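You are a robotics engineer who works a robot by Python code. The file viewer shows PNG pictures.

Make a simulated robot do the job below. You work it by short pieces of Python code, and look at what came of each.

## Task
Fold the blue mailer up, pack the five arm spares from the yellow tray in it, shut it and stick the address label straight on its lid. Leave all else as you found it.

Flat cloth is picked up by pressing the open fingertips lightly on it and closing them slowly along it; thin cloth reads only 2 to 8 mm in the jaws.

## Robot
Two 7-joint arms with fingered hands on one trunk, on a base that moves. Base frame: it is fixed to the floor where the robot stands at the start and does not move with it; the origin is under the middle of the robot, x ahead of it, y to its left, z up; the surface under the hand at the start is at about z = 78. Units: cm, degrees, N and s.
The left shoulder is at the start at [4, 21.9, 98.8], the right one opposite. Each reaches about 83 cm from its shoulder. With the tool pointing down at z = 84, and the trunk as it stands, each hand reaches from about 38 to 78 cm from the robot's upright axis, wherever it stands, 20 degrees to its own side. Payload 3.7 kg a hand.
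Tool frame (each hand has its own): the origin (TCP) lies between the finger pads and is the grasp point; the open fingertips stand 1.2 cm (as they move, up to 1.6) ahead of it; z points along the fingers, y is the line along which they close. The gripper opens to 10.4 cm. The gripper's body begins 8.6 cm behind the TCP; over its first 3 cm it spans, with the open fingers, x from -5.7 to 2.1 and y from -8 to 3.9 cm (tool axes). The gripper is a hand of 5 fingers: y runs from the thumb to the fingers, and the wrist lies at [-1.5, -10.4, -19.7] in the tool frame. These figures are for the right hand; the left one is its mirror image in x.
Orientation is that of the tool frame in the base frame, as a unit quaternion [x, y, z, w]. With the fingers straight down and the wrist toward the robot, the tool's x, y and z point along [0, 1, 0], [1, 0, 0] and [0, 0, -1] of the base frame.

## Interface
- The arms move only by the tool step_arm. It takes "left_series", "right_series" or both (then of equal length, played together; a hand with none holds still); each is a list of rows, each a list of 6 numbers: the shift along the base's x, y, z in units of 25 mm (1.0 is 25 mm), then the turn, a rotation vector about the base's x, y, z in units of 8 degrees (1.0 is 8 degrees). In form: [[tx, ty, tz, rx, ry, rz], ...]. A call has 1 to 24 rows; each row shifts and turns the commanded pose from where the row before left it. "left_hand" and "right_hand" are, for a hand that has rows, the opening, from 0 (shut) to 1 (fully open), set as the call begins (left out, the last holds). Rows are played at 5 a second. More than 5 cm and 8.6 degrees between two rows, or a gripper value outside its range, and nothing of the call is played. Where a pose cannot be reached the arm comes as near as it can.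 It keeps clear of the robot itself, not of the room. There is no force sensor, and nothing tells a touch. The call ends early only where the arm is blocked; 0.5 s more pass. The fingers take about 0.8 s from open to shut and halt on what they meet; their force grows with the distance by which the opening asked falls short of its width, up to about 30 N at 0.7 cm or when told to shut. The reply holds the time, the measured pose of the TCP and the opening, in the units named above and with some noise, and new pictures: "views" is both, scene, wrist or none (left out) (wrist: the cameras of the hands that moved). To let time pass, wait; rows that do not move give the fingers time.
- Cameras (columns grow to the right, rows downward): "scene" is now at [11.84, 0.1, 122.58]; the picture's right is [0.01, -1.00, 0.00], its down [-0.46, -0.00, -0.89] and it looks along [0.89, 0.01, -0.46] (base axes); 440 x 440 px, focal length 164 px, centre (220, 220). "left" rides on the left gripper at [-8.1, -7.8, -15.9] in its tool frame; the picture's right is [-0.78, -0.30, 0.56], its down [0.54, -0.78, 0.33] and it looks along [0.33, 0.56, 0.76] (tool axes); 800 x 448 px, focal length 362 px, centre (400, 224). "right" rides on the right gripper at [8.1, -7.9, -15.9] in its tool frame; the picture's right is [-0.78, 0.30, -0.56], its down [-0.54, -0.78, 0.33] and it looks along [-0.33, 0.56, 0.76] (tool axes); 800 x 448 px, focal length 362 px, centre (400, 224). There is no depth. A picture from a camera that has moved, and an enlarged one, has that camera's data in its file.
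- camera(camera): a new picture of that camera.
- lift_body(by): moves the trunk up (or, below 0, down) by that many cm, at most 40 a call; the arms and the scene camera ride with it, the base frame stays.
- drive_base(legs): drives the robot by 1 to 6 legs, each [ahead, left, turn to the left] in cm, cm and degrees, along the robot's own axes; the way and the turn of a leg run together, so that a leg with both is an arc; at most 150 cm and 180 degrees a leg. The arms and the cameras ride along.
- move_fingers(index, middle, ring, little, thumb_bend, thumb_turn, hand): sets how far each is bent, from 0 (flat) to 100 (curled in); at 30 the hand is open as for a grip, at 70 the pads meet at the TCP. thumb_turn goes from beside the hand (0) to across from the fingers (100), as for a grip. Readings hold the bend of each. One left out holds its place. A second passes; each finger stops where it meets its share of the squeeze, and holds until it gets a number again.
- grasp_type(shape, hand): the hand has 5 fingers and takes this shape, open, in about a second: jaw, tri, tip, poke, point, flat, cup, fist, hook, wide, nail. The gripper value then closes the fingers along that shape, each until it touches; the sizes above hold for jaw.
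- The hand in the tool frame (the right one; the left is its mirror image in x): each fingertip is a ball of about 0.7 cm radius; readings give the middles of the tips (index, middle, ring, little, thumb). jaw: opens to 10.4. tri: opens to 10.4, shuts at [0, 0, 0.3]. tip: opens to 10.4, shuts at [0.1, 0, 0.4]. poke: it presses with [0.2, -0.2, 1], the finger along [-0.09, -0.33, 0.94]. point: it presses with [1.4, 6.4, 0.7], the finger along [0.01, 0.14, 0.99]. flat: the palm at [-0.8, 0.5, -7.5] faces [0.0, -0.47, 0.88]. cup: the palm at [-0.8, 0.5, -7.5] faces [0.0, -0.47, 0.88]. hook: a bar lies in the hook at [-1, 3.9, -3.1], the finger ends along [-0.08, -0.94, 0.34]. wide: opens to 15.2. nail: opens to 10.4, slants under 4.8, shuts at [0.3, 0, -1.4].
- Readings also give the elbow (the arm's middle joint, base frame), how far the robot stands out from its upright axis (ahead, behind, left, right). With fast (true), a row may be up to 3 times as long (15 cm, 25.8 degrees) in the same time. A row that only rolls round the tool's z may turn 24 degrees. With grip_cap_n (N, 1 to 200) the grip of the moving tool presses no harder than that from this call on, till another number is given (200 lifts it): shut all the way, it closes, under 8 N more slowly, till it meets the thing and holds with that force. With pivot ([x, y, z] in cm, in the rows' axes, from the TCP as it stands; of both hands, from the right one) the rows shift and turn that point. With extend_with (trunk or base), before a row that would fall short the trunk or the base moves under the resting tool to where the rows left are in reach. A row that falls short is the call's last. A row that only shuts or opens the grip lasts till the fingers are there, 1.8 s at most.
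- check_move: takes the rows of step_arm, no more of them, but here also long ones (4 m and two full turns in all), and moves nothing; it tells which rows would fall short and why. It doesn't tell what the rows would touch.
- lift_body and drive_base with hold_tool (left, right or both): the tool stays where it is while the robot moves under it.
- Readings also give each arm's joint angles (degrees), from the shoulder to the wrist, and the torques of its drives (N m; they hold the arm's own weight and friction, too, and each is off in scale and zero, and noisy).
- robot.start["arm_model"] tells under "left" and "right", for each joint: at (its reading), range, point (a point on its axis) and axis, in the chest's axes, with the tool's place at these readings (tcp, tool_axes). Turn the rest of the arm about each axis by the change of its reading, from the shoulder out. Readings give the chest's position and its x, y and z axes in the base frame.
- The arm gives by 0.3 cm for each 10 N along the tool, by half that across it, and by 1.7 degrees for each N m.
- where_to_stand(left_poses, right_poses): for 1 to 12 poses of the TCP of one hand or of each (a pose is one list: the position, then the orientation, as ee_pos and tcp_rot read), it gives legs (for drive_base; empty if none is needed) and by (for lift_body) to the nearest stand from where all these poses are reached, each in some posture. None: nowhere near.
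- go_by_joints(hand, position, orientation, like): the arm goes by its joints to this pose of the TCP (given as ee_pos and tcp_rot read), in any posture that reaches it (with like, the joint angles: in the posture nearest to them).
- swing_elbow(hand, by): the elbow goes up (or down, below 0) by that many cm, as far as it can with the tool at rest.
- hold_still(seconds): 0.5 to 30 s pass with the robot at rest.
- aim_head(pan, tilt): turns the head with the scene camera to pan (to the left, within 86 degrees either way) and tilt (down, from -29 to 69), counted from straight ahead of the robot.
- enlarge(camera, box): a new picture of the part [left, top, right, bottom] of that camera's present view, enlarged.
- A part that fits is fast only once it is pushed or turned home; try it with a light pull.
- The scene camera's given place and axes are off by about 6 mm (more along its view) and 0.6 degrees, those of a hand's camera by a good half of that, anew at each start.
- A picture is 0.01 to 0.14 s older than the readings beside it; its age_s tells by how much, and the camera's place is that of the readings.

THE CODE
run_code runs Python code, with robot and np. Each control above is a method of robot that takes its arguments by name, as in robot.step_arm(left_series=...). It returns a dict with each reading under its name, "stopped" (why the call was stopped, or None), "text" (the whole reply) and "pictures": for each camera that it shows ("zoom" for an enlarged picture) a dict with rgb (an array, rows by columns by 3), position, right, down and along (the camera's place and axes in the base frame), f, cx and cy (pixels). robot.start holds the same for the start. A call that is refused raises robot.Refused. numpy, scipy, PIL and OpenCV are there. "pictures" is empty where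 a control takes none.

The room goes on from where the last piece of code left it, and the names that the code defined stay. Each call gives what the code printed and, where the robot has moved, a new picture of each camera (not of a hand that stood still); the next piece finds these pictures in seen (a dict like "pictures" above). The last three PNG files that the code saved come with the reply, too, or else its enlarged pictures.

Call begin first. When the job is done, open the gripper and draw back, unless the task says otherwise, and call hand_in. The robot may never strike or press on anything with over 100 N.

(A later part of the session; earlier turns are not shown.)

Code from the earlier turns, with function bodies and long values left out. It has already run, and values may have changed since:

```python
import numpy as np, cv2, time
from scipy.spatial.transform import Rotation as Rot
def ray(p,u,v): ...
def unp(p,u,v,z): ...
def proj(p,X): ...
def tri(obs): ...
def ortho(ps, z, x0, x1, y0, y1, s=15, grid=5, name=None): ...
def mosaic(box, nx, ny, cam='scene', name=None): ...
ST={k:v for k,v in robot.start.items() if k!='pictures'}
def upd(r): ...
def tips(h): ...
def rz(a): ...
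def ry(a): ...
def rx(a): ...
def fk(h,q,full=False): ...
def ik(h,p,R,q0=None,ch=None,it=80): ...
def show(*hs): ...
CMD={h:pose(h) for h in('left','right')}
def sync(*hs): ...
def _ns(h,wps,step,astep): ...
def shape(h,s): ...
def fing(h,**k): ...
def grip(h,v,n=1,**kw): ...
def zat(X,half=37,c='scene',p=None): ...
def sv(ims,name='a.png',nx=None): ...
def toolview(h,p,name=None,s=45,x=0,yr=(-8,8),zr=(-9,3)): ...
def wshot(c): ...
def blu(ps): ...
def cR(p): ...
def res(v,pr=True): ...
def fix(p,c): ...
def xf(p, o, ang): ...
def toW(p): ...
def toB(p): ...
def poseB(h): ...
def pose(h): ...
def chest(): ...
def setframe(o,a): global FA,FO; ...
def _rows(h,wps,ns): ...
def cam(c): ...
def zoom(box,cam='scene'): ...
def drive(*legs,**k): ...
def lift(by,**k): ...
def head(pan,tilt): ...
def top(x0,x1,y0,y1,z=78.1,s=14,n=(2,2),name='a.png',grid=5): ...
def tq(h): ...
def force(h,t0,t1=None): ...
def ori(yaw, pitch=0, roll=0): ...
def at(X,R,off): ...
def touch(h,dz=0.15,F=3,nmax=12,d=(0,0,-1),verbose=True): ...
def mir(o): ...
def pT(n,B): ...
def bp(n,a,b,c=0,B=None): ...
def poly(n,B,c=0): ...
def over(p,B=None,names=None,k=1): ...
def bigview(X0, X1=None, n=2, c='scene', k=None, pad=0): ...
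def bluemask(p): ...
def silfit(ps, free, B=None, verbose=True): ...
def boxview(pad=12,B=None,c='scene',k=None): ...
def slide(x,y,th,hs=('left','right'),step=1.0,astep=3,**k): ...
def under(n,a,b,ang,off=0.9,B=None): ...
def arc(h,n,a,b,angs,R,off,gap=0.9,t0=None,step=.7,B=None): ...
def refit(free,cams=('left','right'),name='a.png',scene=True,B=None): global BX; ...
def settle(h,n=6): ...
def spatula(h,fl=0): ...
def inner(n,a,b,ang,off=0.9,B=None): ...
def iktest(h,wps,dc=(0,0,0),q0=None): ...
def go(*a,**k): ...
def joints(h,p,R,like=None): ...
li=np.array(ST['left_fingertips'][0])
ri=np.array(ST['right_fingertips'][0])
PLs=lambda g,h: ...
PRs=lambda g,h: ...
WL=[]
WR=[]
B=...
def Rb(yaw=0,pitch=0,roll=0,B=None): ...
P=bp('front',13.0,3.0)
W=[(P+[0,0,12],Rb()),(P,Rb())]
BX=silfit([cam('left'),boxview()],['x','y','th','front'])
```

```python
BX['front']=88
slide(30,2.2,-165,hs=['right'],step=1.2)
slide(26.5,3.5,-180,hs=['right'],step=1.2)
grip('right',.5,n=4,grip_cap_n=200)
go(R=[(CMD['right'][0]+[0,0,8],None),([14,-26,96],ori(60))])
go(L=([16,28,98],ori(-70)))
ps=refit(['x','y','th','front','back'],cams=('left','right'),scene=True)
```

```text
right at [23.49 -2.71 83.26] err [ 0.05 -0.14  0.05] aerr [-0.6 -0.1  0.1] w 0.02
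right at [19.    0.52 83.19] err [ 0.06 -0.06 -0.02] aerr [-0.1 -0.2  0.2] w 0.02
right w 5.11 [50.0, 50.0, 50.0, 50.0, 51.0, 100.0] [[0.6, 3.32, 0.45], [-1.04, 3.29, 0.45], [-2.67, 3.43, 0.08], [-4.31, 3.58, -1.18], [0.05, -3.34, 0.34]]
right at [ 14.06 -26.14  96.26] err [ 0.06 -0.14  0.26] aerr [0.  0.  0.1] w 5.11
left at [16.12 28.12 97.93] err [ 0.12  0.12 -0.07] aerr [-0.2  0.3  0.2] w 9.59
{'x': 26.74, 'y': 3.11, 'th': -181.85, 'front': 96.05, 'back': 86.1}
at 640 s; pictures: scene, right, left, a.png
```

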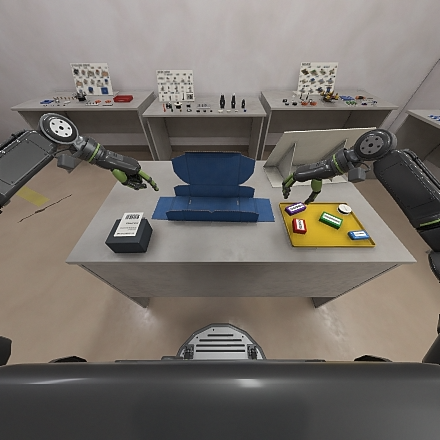

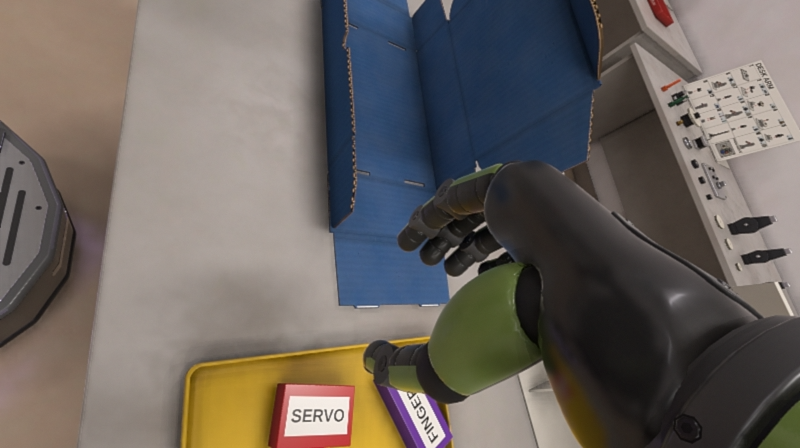

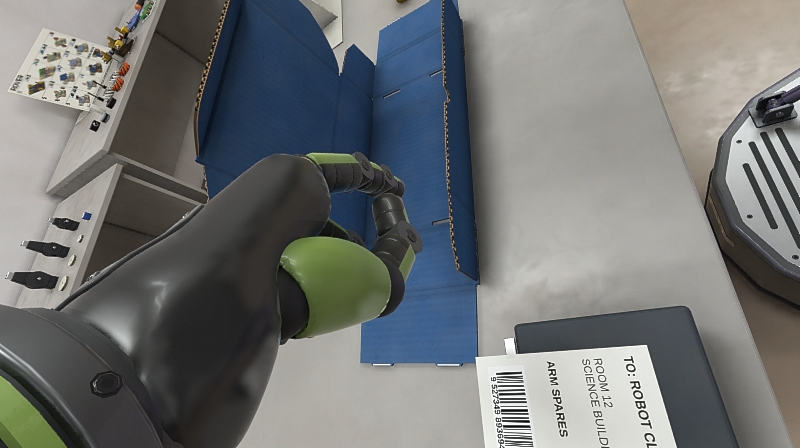

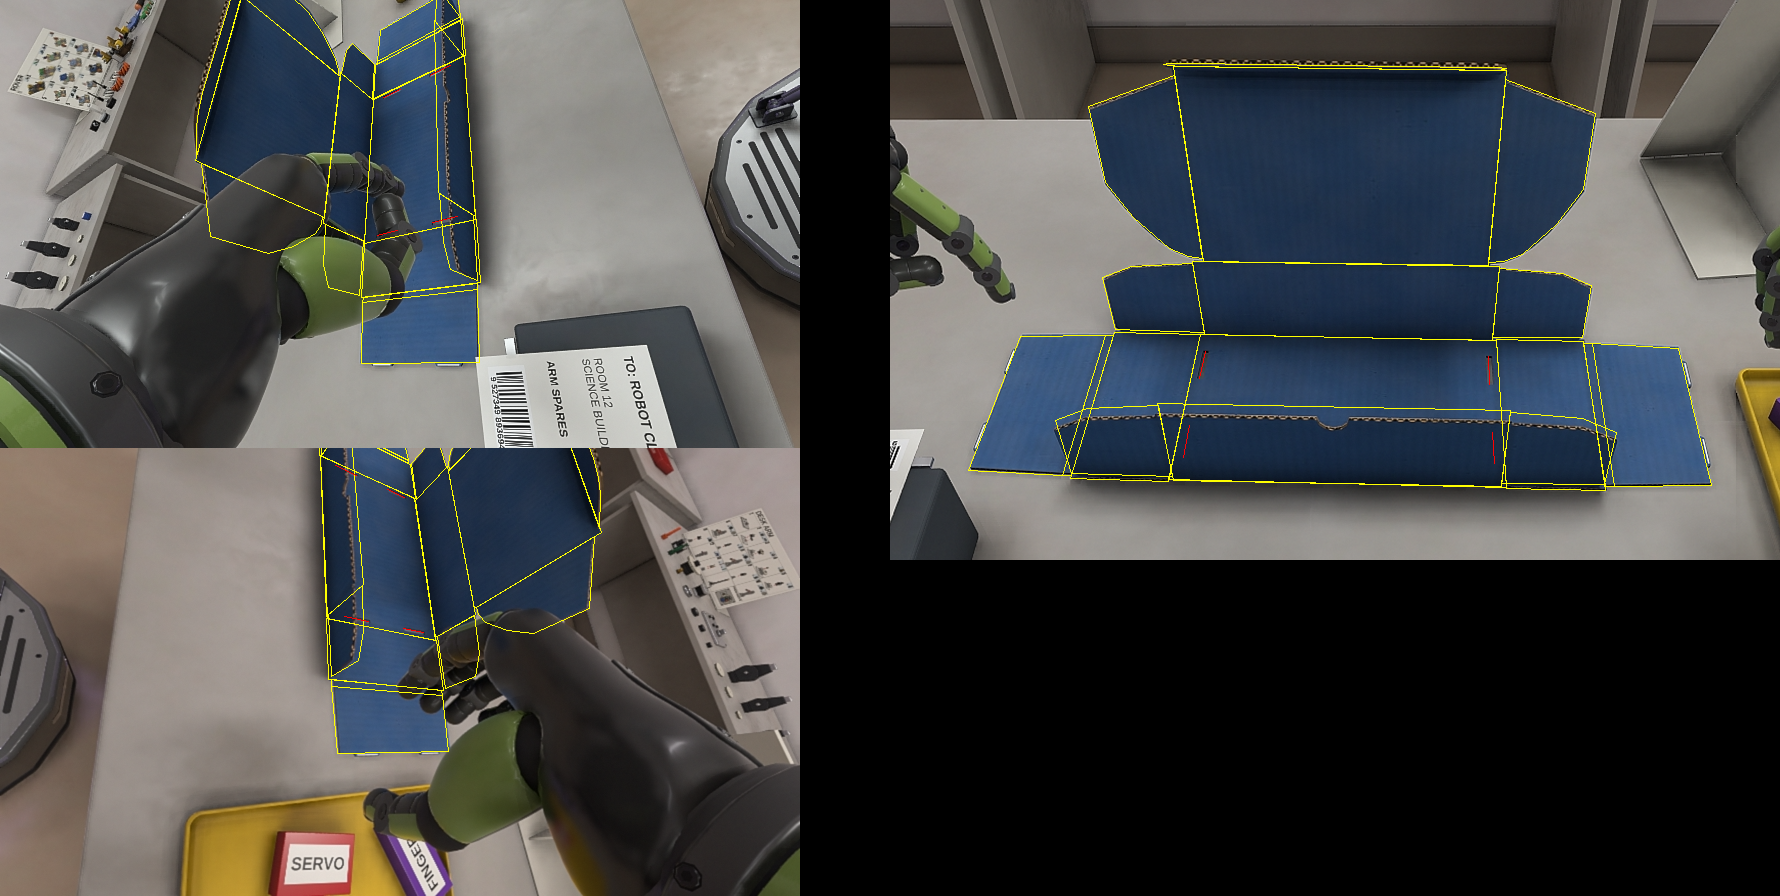

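```python
BX['front']=90
FREE={'front':[(1,2)],'back':[(1,2)],'tuck':[(3,4)]}
for s in 'PM':
    FREE['fe'+s]=[(1,2),(2,3),(3,4)];FREE['be'+s]=[(1,2),(2,3),(3,4)];FREE['inn'+s]=[(0,1),(1,2),(2,3)];FREE['out'+s]=[(0,1),(2,3)];FREE['dust'+s]=[(1,2),(2,3),(3,4),(4,5),(5,6)]
def scan(n,ps,lo,hi,B=None,key=None,pan=None):
    # angle at which the panel's brown cut edges show best
    from scipy.ndimage import map_coordinates as mc
    B=dict(B or BX);Es=[];key=key or n
    for p in ps:
        a=p['rgb'].astype(np.float32);Es.append(cv2.GaussianBlur((a[...,0]-a[...,2])/(a.sum(2)+30),(0,0),1.2))
    angs=np.arange(lo,hi,.5);sc=[]
    for g in angs:
        B[key]=g;s=0
        for m in (pan or [n]):
          P={c:poly(m,B,c) for c in(-.45,-.05,.35)}
          for p,E in zip(ps,Es):
            for i,j in FREE[m]:
                t=np.linspace(.05,.95,int(3*np.linalg.norm(P[.35][i]-P[.35][j]))+2)[:,None];v={}
                for c in P:
                    uv=proj(p,P[c][i]*(1-t)+P[c][j]*t)-.5;v[c]=mc(E,[uv[:,1],uv[:,0]],order=1,cval=np.nan)
                s+=np.nansum(np.clip(v[-.05]-np.maximum(v[-.45],v[.35]),0,None))
        sc.append(s)
    sc=np.array(sc);g=float(angs[sc.argmax()]);print('scan',key,g,'score',round(sc.max(),2),'median',round(np.median(sc),2));return g
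scan('front',ps,70,110);scan('back',ps,70,110,pan=['beP','beM','dustP','dustM'])
drive([5,0,0]);lift(-2)
shape('left','jaw');grip('left',1,n=3);shape('right','point');settle('right');ri=np.array(ST['right_fingertips'][0]);print(ri)
PL=bp('base',1.2,-3);RL=Rb(-60,-1)
go(L=[([PL[0],PL[1]+3,92],RL),([PL[0],PL[1],88],RL),([PL[0],PL[1],81],RL)]);tL=tq('left')
go(L=([PL[0],PL[1],78.5],None),step=.6);print('FL',force('left',tL),tips('left'))
RP=Rb(55,3)
P=under('feP',12.4,18,0,2.0)
go(R=[at(P+[0,0,10],RP,ri),at(P,RP,ri)]);t0=tq('right')
arc('right','feP',12.4,18,[0,20,40,60,80,100,118],RP,ri,t0=t0,step=1)
ps=[cam('left'),cam('right'),boxview()];scan('feP',ps,80,140)
arc('right','feP',12.4,18,[95,70,50],RP,ri,step=1)
ps=[cam('left'),cam('right'),boxview()];BX['feP']=scan('feP',ps,50,120);sv([over(p) for p in ps[1:]])
```

```text
scan front 88.0 score 35.91 median 0.04
scan back 86.0 score 1.35 median 0.22
robot [6.73, -8.76, -5.4] chest W [-32.2    0.09 113.99]
chest W [-32.29   0.08 112.13]
left jaw [32.0, 33.0, 37.0, 41.0, 32.0, 96.0] [[-0.56, 5.48, 0.32], [1.01, 5.49, 0.39], [2.7, 5.0, 0.19], [4.3, 4.73, -1.47], [-0.16, -5.68, 0.36]]
left w 9.68 [32.0, 30.0, 30.0, 31.0, 34.0, 97.0] [[-0.56, 5.48, 0.32], [1.12, 5.96, 0.41], [2.81, 5.96, -0.03], [4.29, 5.7, -1.88], [0.02, -5.96, 0.13]]
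right point [25.0, 98.0, 97.0, 95.0, 95.0, 58.0] [[1.39, 6.72, -0.09], [-1.01, -0.72, -5.47], [-2.55, -0.98, -5.74], [-3.82, -1.1, -5.98], [1.89, 3.3, -2.61]]
[1.38 6.19 0.02]
left at [25.64  6.08 80.84] err [ 0.   -0.07 -0.16] aerr [0.1 0.3 0.1] w 9.67
left at [25.67  5.97 79.2 ] err [ 0.03 -0.17  0.7 ] aerr [-1.1 -0.9  0.1] w 9.59
FL [-0.57  1.98 13.5 ] [[27.83  0.63 79.  ]
 [29.33  1.33 78.98]
 [30.9   1.9  79.28]
 [32.13  2.99 81.14]
 [22.87 11.23 79.03]]
right at [ 13.59 -20.15  82.49] err [-0.02  0.18  0.19] aerr [ 0.1 -0.3  0.2] w 0.02
0 F [-0.36  0.15 -0.87] err [-0.05  0.02  0.18]
20 F [-0.93 -0.66 -1.57] err [-0.06  0.08  0.  ]
40 F [-6.35 -3.41  0.84] err [-0.13  0.    0.18]
60 F [-0.66 -2.59 -2.8 ] err [ 0.03  0.15 -0.02]
80 F [-3.48 -4.48 -2.96] err [ 0.05 -0.11 -0.09]
100 F [-0.76 -3.4  -3.37] err [-0.02 -0.02  0.18]
118 F [-1.47 -5.01 -3.43] err [-0.07 -0.08  0.1 ]
scan feP 113.5 score 4.24 median 0.76
95 F  err [-0.14  0.02  0.05]
70 F  err [ 0.01 -0.12  0.21]
50 F  err [-0.13 -0.04 -0.1 ]
scan feP 93.5 score 6.76 median 0.34
at 684 s; pictures: scene, right, left, a.png
```

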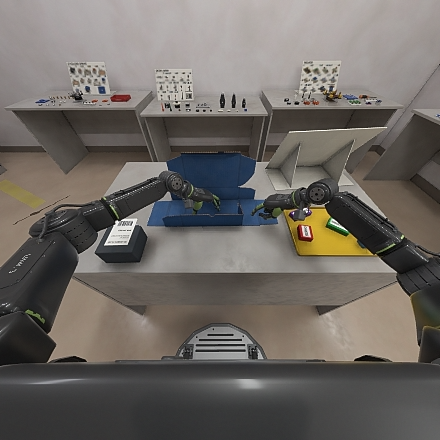

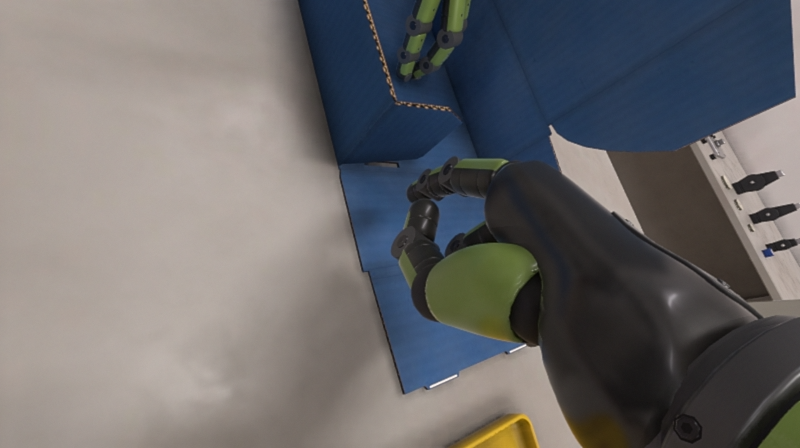

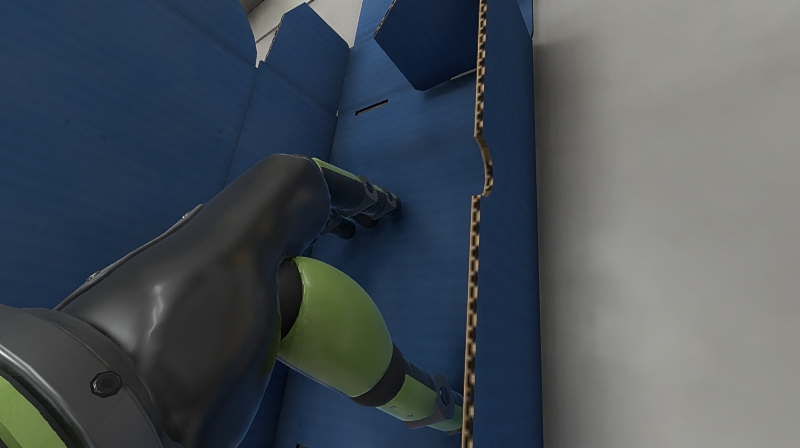

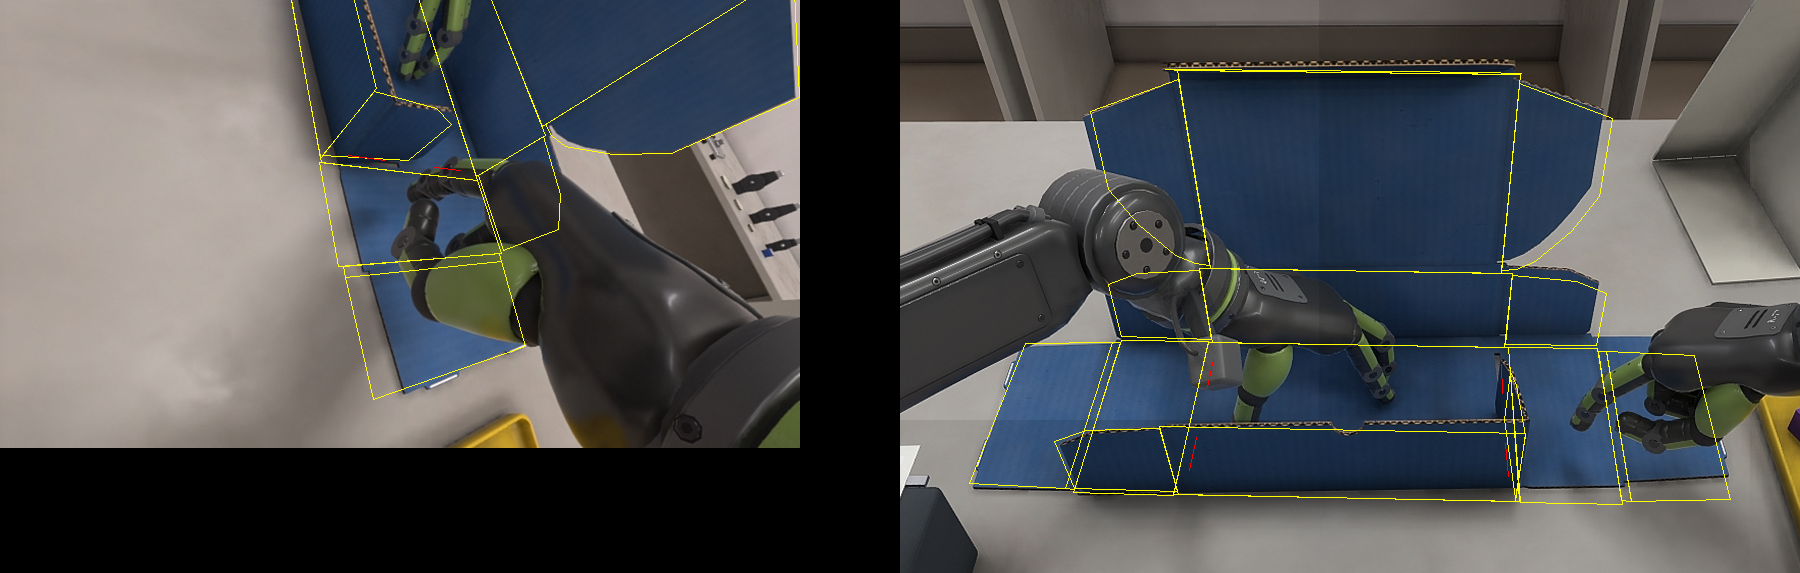

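```python
BX=silfit(ps,['x','y','th','back'])
BX['front']=scan('front',ps,75,105);BX['feP']=scan('feP',ps,60,120)
sv([over(p) for p in ps[:2]]);sv([over(ps[2])],'b.png')
```

```text
{'x': 27.36, 'y': 3.1, 'th': -179.12, 'back': 86.1}
scan front 90.0 score 36.17 median 0.13
scan feP 98.0 score 10.49 median 0.67
at 684 s; pictures: a.png, b.png
```

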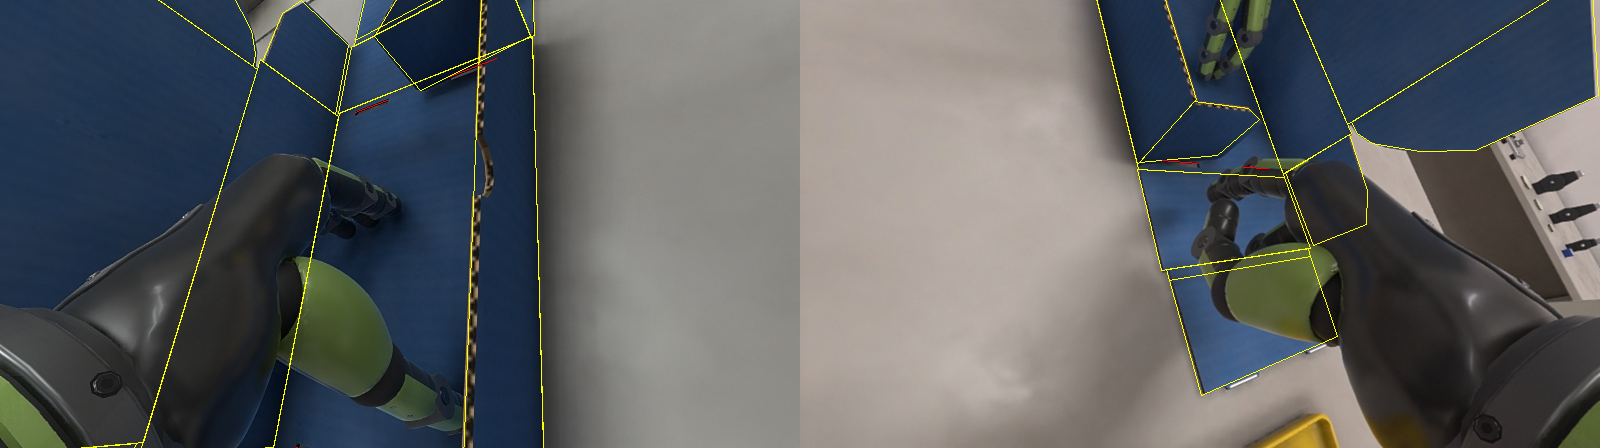

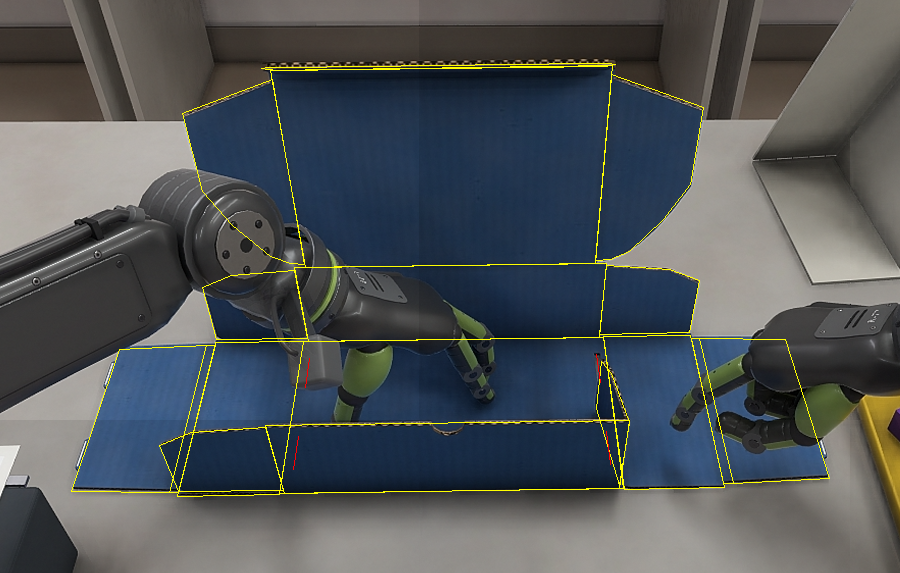

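```python
go(L=(CMD['left'][0]+[0,0,-.35],None))
RP=Rb(52,3)
P0=bp('beP',-12.2,22.5,2);P1=bp('beP',-12.2,22.5,-1.5);P2=bp('beP',-12.2,18.6,-1.4)
W=[at(P0,RP,ri),at(P1,RP,ri),at(P2,RP,ri)]
go(R=W,check=True)
if go(R=W,step=1.5):
    t0=tq('right');show('right')
    for ang,b in((5,18.6),(20,18.4),(40,18.2),(60,18),(80,18),(100,18),(113,18)):
        arc('right','beP',-12.2,b,[ang],RP,ri,t0=t0,step=1)
    arc('right','beP',-12.2,18,[95,70],RP,ri,step=1)
    go(R=(CMD['right'][0]+[-1,-5,0],None))
    ps=[cam('left'),cam('right'),boxview()];BX['beP']=90;BX=silfit(ps,['x','y','th','back']);BX['beP']=scan('beP',ps,50,120);BX['feP']=scan('feP',ps,60,120);sv([over(p) for p in ps[1:]])
```

```text
left at [26.05  5.94 79.35] err [ 0.41 -0.21  1.2 ] aerr [-1.7 -1.6  0.6] w 9.72
every row is in reach
right fingertips at the last pose, as now bent (base frame): [[74.3, -30.7, 82.4], [71.2, -37.7, 87.7], [72.0, -38.9, 88.3], [72.9, -39.7, 88.7], [71.8, -32.9, 84.9]]
right at [ 34.64 -20.94  82.11] err [0.04 0.17 0.07] aerr [-0.1 -0.   0.3] w 9.6
right p [ 34.64 -20.94  82.11] z [ 0.03  0.04 -1.  ] y [0.6  0.8  0.05] w 9.6 q [ 67  22 -46  37  81 -66 -54] elb [35.22, -44.2, 101.99]
5 F [-0.02  0.01  0.49] err [0.01 0.22 0.05]
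20 F [ 0.4   0.14 -0.35] err [-0.04 -0.06 -0.04]
40 F [0.9  0.24 1.9 ] err [-0.23 -0.1   0.16]
60 F [1.04 0.01 2.65] err [-0.09  0.    0.  ]
80 F [-0.52  0.47  2.18] err [-0.02  0.07 -0.04]
100 F [-1.87 -0.06  2.28] err [-0.16  0.13  0.1 ]
113 F [-2.03 -0.53  2.9 ] err [ 0.04 -0.03  0.12]
95 F  err [-0.11  0.05 -0.  ]
70 F  err [0.01 0.04 0.18]
right at [ 26.68 -22.49  82.43] err [-0.19  0.06 -0.07] aerr [-0.1 -0.   0.2] w 0.0
{'x': 27.42, 'y': 3.02, 'th': -178.86, 'back': 89.51}
scan beP 74.5 score 13.93 median 0.23
scan feP 98.5 score 9.09 median 1.31
at 705 s; pictures: scene, right, a.png
```

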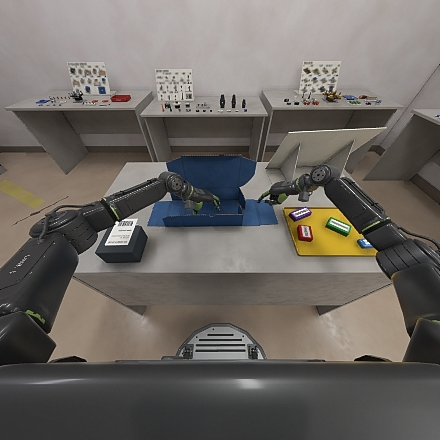

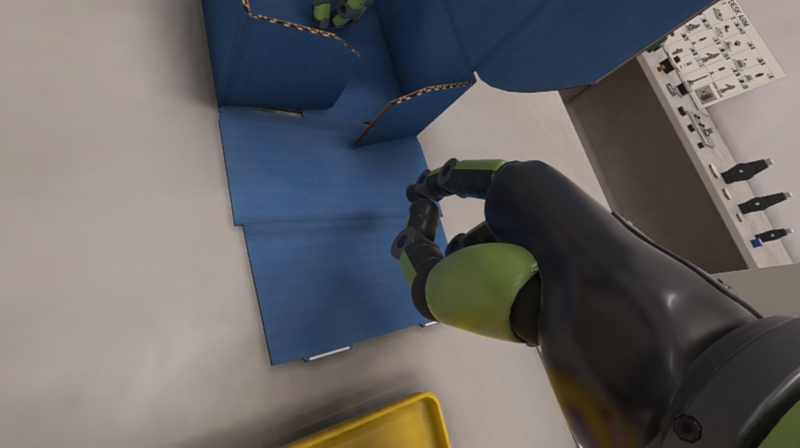

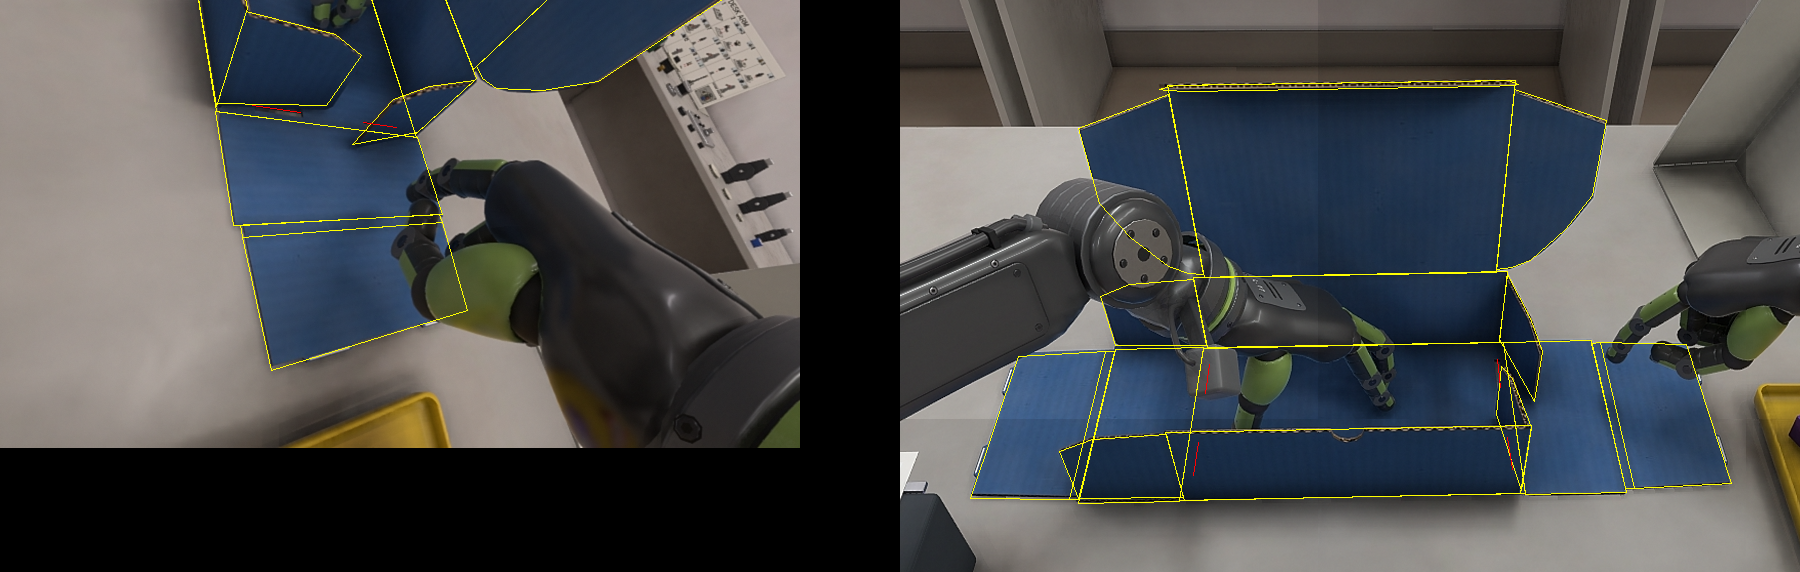

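```python
def look(free=(),scans=(),cams=('left','right'),showi=None,name='a.png'):
    global BX,ps
    ps=[cam(c) for c in cams]+[boxview()]
    if free:BX=silfit(ps,list(free))
    for n,lo,hi in scans:BX[n]=scan(n,ps,lo,hi)
    sv([over(ps[i]) for i in (showi or range(len(ps)))][-2:],name)
arc('right','beP',-12.2,18,[65,90,110,122,133],RP,ri,step=1)
arc('right','beP',-12.2,18,[110,90,70],RP,ri,step=1)
go(R=(CMD['right'][0]+[-1,-5,0],None))
look(['x','y','th','back'],[('beP',50,120),('feP',60,120)])
```

```text
65 F  err [-0.12  0.11  0.02]
90 F  err [0.02 0.14 0.2 ]
110 F  err [-0.08  0.02  0.09]
122 F  err [-0.03  0.    0.1 ]
133 F  err [-0.21 -0.18  0.09]
110 F  err [ 0.06 -0.02 -0.06]
90 F  err [-0.   -0.    0.08]
70 F  err [-0.16 -0.01  0.08]
right at [ 26.65 -22.86  82.33] err [-0.09 -0.25  0.14] aerr [-0.1 -0.   0.1] w 9.61
{'x': 27.4, 'y': 3.12, 'th': -179.02, 'back': 86.85}
scan beP 87.0 score 10.55 median 0.15
scan feP 97.5 score 9.12 median 0.94
at 716 s; pictures: scene, right, a.png
```

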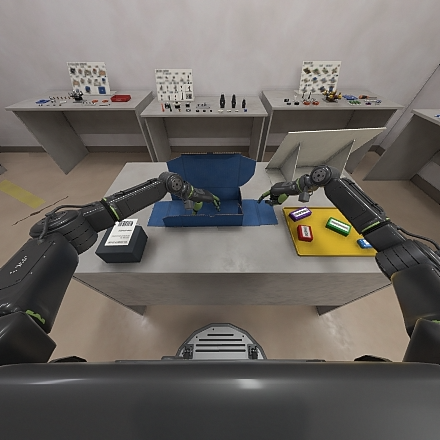

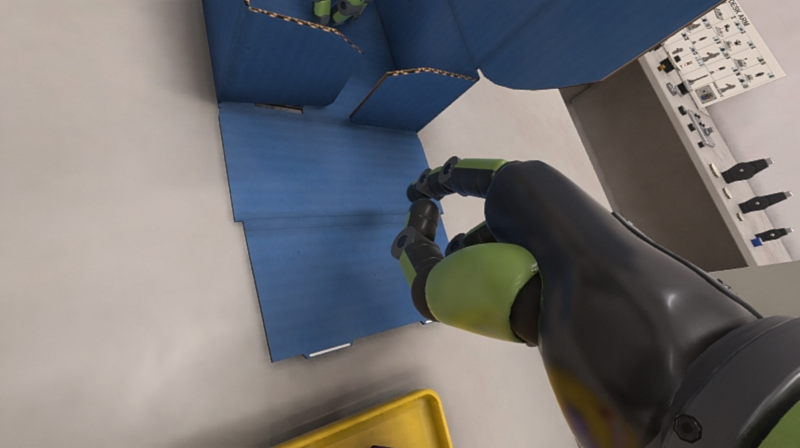

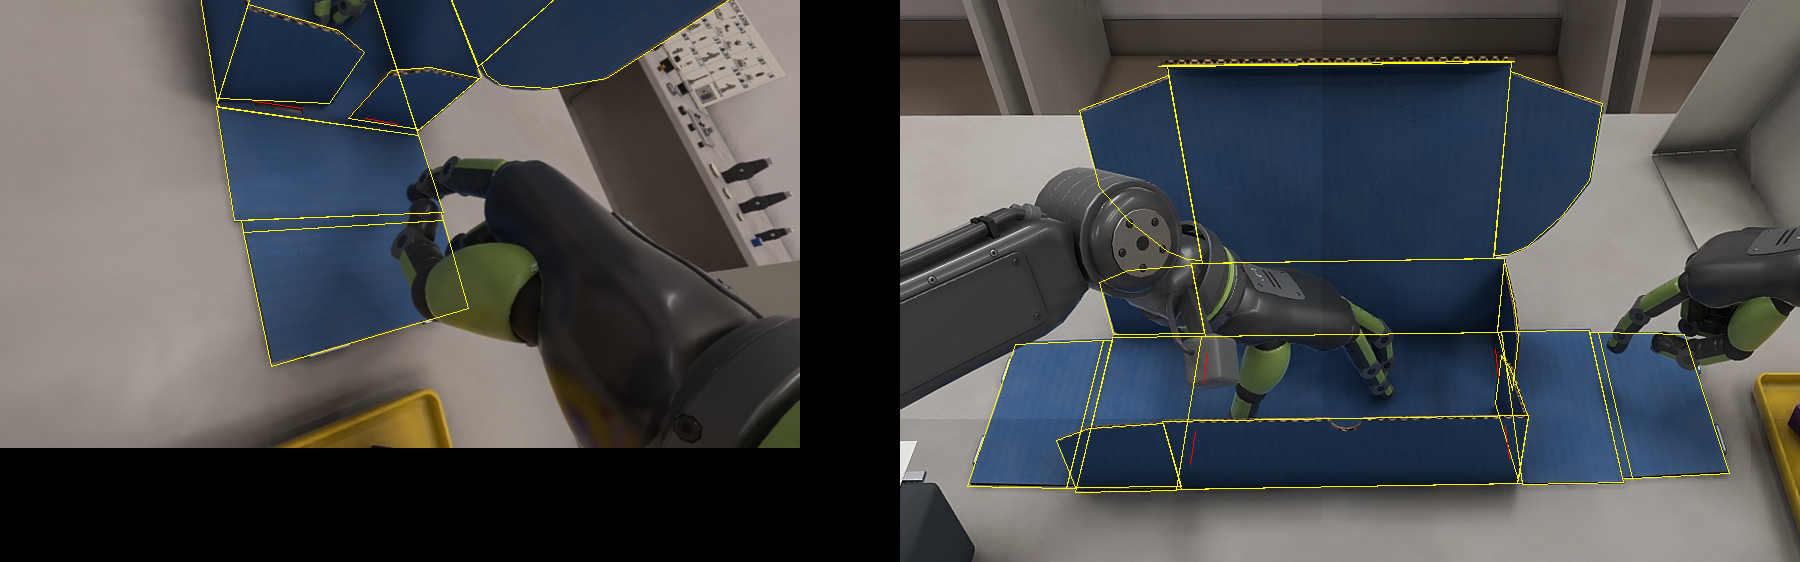

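```python
go(R=(CMD['right'][0]+[-6,-6,10],Rb(70,15)))
def thumbonly(h):
    upd(robot.grasp_type(shape='nail',hand=h))
    upd(robot.step_arm(**{h+'_series':[[0]*6]*4,h+'_hand':0.44}))
    upd(robot.move_fingers(hand=h,index=100));settle(h)
    print(h,'thumb only',ST[h+'_bend'],ST[h+'_fingertips']);return np.array([0,-3.1,-1.45])
th=thumbonly('right')
go(L=[(CMD['left'][0]+[0,0,3],None),(CMD['left'][0]+[-2,0,13],None)],step=2)
P=bp('front',13.0,-3.0)
go(L=(P+[0,0,8],Rb()),lh=.45);go(L=(P,Rb()),step=1.5)
grip('left',0,n=4,grip_cap_n=10)
slide(27,7.5,-180,hs=['left'])
look(['x','y','th','back'],[('front',75,105)],cams=('right',))
```

```text
right at [ 20.61 -28.51  92.33] err [-0.13  0.11  0.14] aerr [ 0.2 -0.3 -0.1] w 9.61
right thumb only [100.0, 93.0, 95.0, 96.0, 40.0, 100.0] [[0.64, -0.55, -5.86], [-0.95, -0.44, -4.68], [-2.48, -0.73, -5.52], [-3.76, -0.89, -6.06], [0.06, -3.06, -1.52]]
left at [23.72  6.18 91.18] err [0.09 0.03 0.03] aerr [0.1 0.3 0.1] w 10.12
left at [19.42  5.86 91.19] err [ 0.02 -0.12 -0.01] aerr [-0.   0.2  0.1] w 4.66
left at [19.47  6.18 83.02] err [ 0.07  0.2  -0.18] aerr [-0.   0.2 -0.1] w 4.66
left w 0.02 [70.0, 71.0, 70.0, 72.0, 69.0, 100.0] [[-0.65, 0.42, 0.35], [1.0, 0.42, 0.37], [2.72, 0.55, 0.05], [4.33, 0.18, -1.13], [0.0, -1.01, 0.31]]
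left at [19.01 10.56 83.28] err [-0.04  0.06  0.08] aerr [-0.2  0.2 -0.3] w 0.02
{'x': 26.68, 'y': 7.6, 'th': -177.69, 'back': 86.51}
scan front 90.0 score 17.57 median 0.21
at 736 s; pictures: scene, right, left, a.png
```

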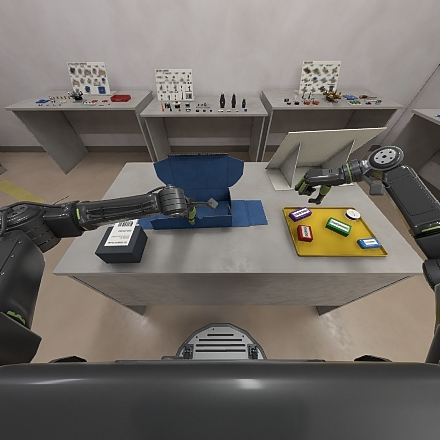

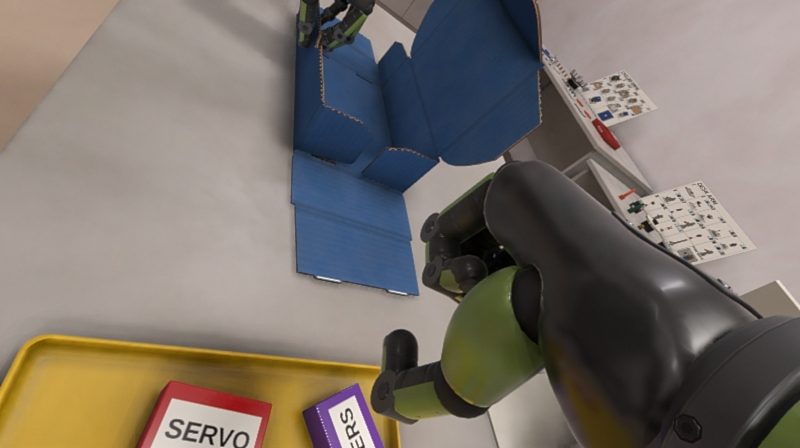

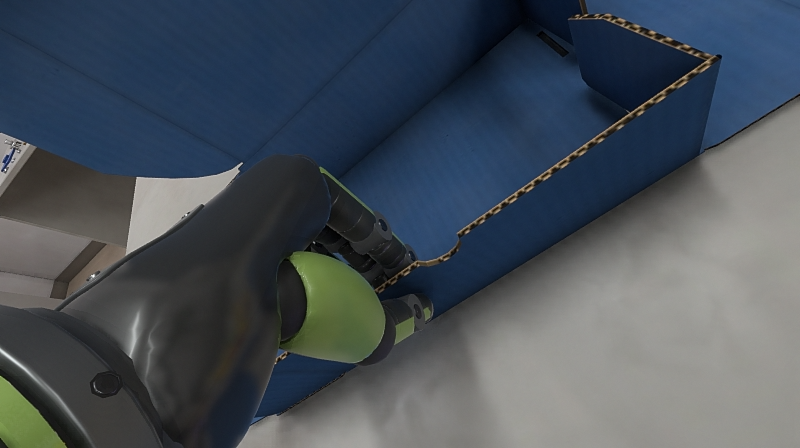

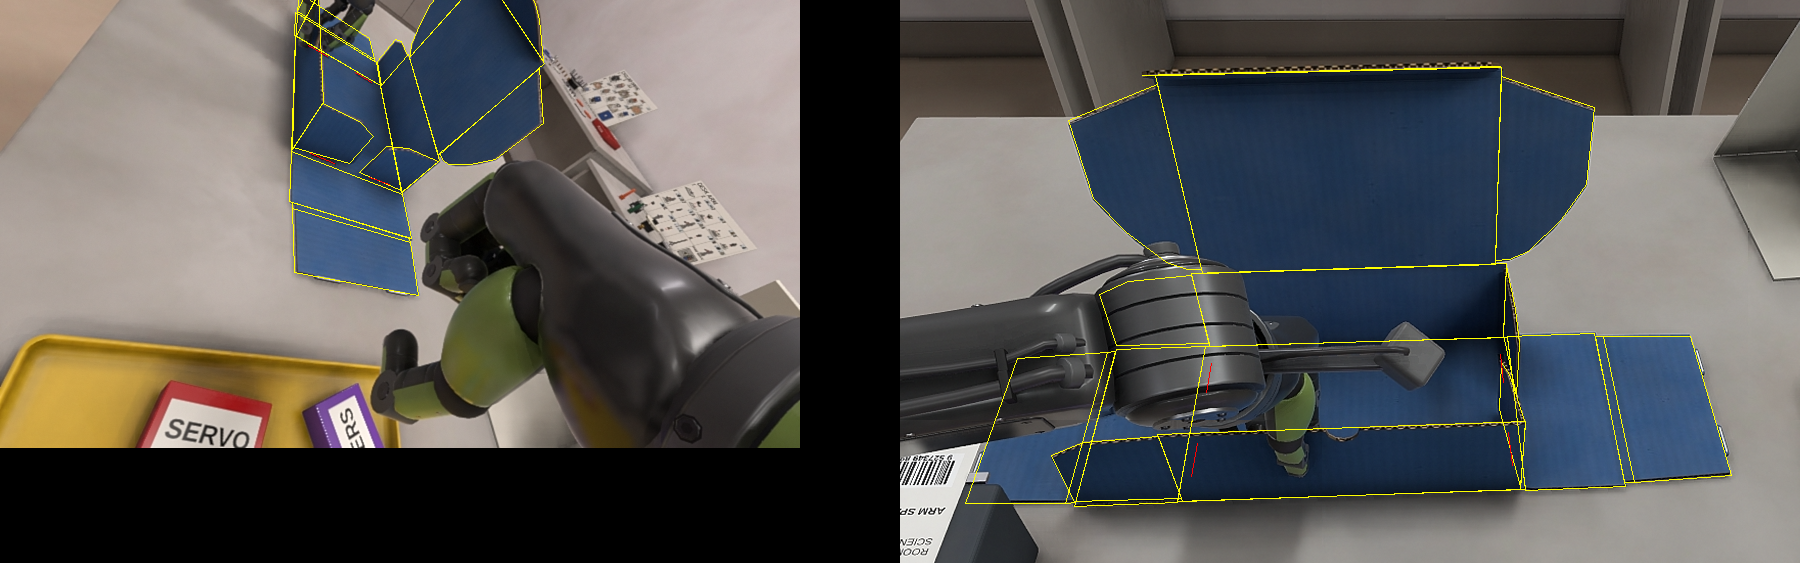

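```python
slide(27.3,7.3,-180,hs=['left'])
RS=Rb(82,14)
P=bp('base',1.3,29.6,0.85)
W=[at(P+[0,0,7],RS,th),at(P,RS,th)];go(R=W,check=True);go(R=W,step=1.5);print(tips('right')[4])
def tiltposes(h,ang,n=4,start=None):
    p,R=start or CMD[h];c=bp('base',-8.1,0,-.2);ax=rz(BX['th'])@np.array([0,-1,0.]);W=[]
    for a in np.linspace(0,ang,n+1)[1:]:
        Q=Rot.from_rotvec(ax*np.radians(a)).as_matrix();W.append((c+Q@(p-c),Q@R))
    return W
L0=CMD['left'];W=tiltposes('left',16);print(W[-1][0]);go(L=W,check=True)
go(L=W,step=.7,astep=2.5)
Bt=dict(BX,py=-16,z=BX['z']+8.1*np.sin(np.radians(16)))
Bt=silfit([cam('right'),boxview()],['x','y','th','z','py','px'],Bt);print([bp('innP',a,27.45,0,Bt) for a in(1.3,7)])
sv([over(cam('right'),Bt),over(boxview(B=Bt),Bt)])
```

```text
left at [19.82 10.63 83.11] err [ 0.02  0.13 -0.09] aerr [-0.1 -0.2 -0.2] w 0.02
every row is in reach
right fingertips at the last pose, as now bent (base frame): [[62.0, -35.1, 83.9], [63.6, -35.0, 82.9], [65.1, -35.9, 83.6], [66.2, -36.4, 84.1], [62.2, -36.6, 79.1]]
right at [ 26.45 -18.77  78.4 ] err [-0.01  0.2   0.06] aerr [-0.  -0.2  0.2] w 3.5
[ 25.94 -22.07  79.13]
[21.84 10.51 87.3 ]
every row is in reach
left fingertips at the last pose, as now bent (base frame): [[61.5, -4.2, 86.7], [61.8, -2.5, 86.8], [62.1, -1.0, 87.1], [62.5, 0.6, 88.3], [60.4, -3.5, 87.2]]
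left at [21.82 10.57 87.17] err [-0.02  0.07 -0.13] aerr [-0.   0.1 -0.4] w 0.02
{'x': 27.86, 'y': 7.47, 'th': -178.99, 'z': 80.32, 'py': -15.02, 'px': -0.03}
[array([ 27.08, -20.  ,  80.64]), array([ 21.58, -20.09,  82.12])]
at 742 s; pictures: scene, right, left, a.png
```

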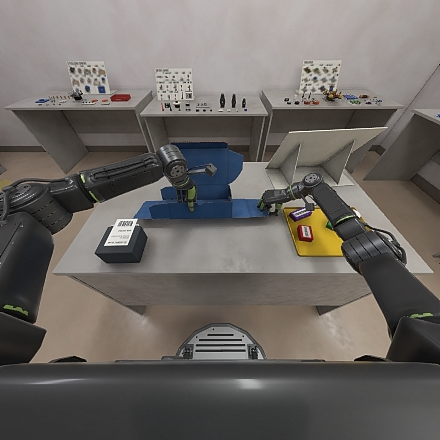

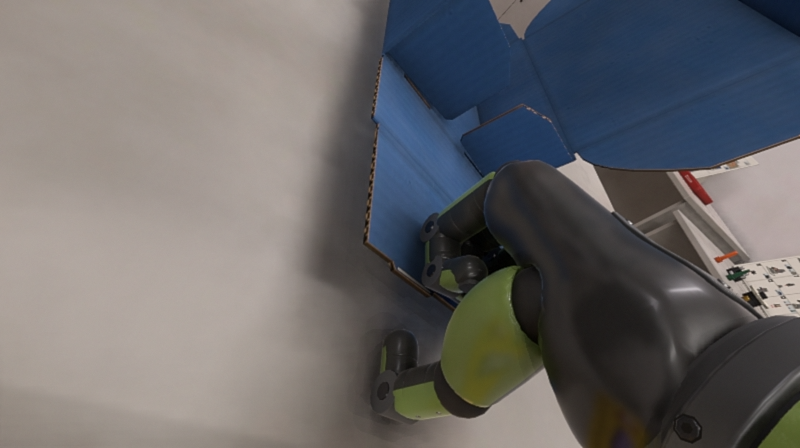

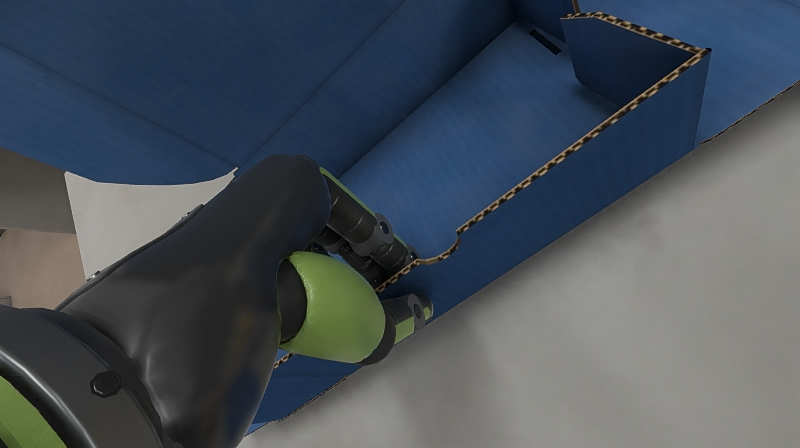

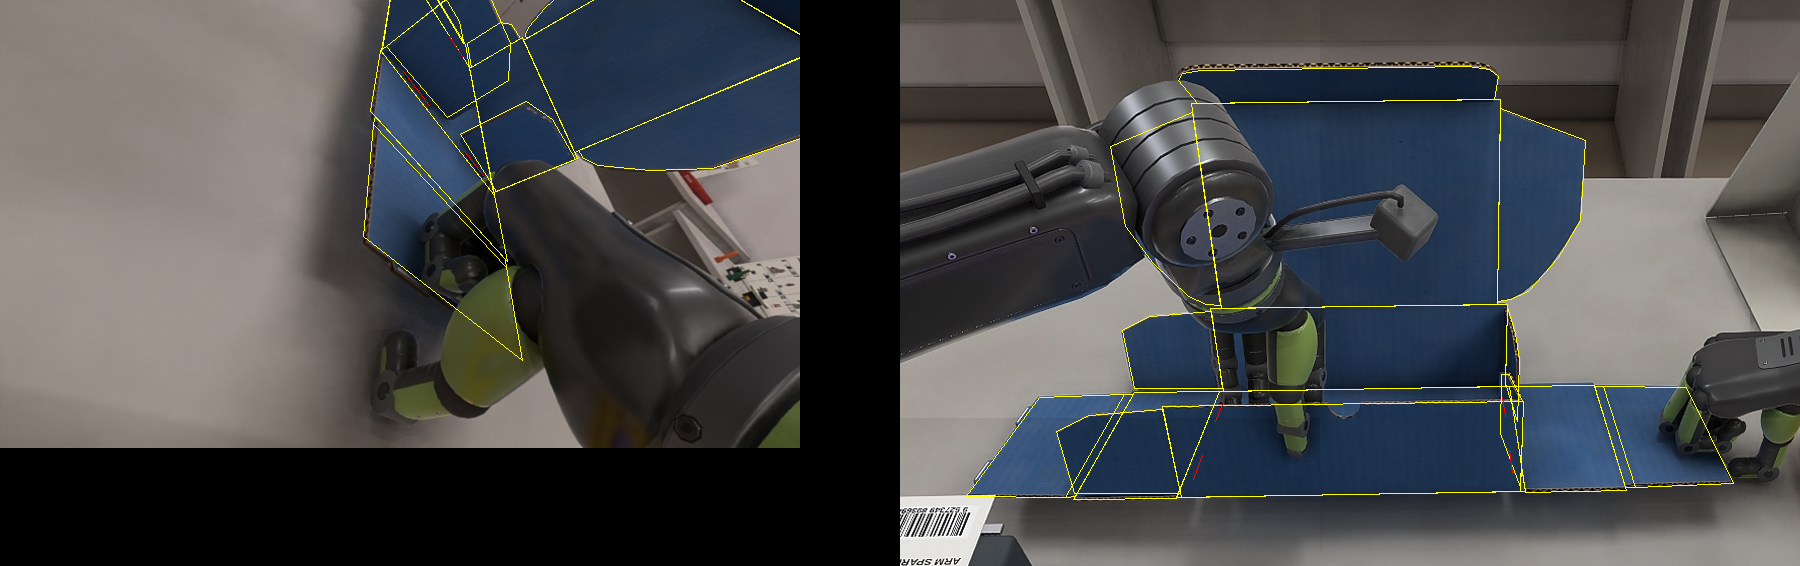

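```python
go(R=at([26.3,-22,78.9],RS,th),step=.5,quiet=True)
go(R=at([26.3,-19.0,78.9],RS,th),step=.6);print(tips('right')[4])
W=tiltposes('left',16,start=L0)[::-1][1:]+[(L0[0]+[0,0,.2],L0[1])]
go(L=W,step=.7,astep=2.5)
grip('left',.45,n=4,grip_cap_n=200)
go(L=(CMD['left'][0]+[0,0,8],None));grip('left',1,n=3)
BX.update(x=27.6,y=7.45,th=-179)
PL=bp('base',1.0,-7.0);RL=Rb(-62,-1)
go(L=[([PL[0],PL[1],90],RL),([PL[0],PL[1],81],RL)],step=2);tL=tq('left')
go(L=([PL[0],PL[1],78.1],None),step=.6);print('FL',force('left',tL),tips('left'))
BX.update(outP=5,strP=2,innP=2)
look(['x','y','th','back','outP'],[('front',75,105),('feP',70,120),('beP',70,120)])
```

```text
right at [ 26.64 -15.6   78.25] err [-0.13  0.07  0.01] aerr [-0.  -0.2  0.2] w 3.5
[ 26.12 -18.9   78.98]
left at [19.9  10.34 83.28] err [ 0.1  -0.17 -0.12] aerr [-0.   0.2 -0.3] w 0.02
left w 4.63 [52.0, 52.0, 52.0, 52.0, 52.0, 100.0] [[-0.56, 3.03, 0.4], [1.11, 2.99, 0.4], [2.78, 3.12, 0.01], [4.35, 3.25, -1.26], [-0.06, -3.21, 0.31]]
left at [20.01 10.44 91.32] err [ 0.21 -0.07 -0.08] aerr [-0.   0.2 -0.3] w 4.63
left w 10.17 [31.0, 31.0, 31.0, 31.0, 30.0, 97.0] [[-0.51, 5.84, 0.27], [1.17, 5.77, 0.33], [2.86, 5.88, 0.01], [4.31, 5.64, -1.9], [-0.08, -6.04, 0.2]]
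left at [26.6  14.57 80.89] err [ 0.12  0.14 -0.11] aerr [-0.3  0.  -0.3] w 10.22
left at [26.71 14.36 79.25] err [ 0.23 -0.07  1.15] aerr [-1.8 -1.4 -0.3] w 9.97
FL [-2.48  2.19 19.52] [[29.07  8.99 79.1 ]
 [30.32  9.7  79.07]
 [32.04 10.58 79.38]
 [33.17 11.51 81.3 ]
 [23.83 19.66 79.02]]
{'x': 27.34, 'y': 7.5, 'th': -177.83, 'back': 86.52, 'outP': 4.72}
scan front 91.0 score 31.23 median 0.07
scan feP 98.5 score 5.72 median 0.6
scan beP 87.5 score 7.07 median 0.25
at 758 s; pictures: scene, right, left, a.png
```

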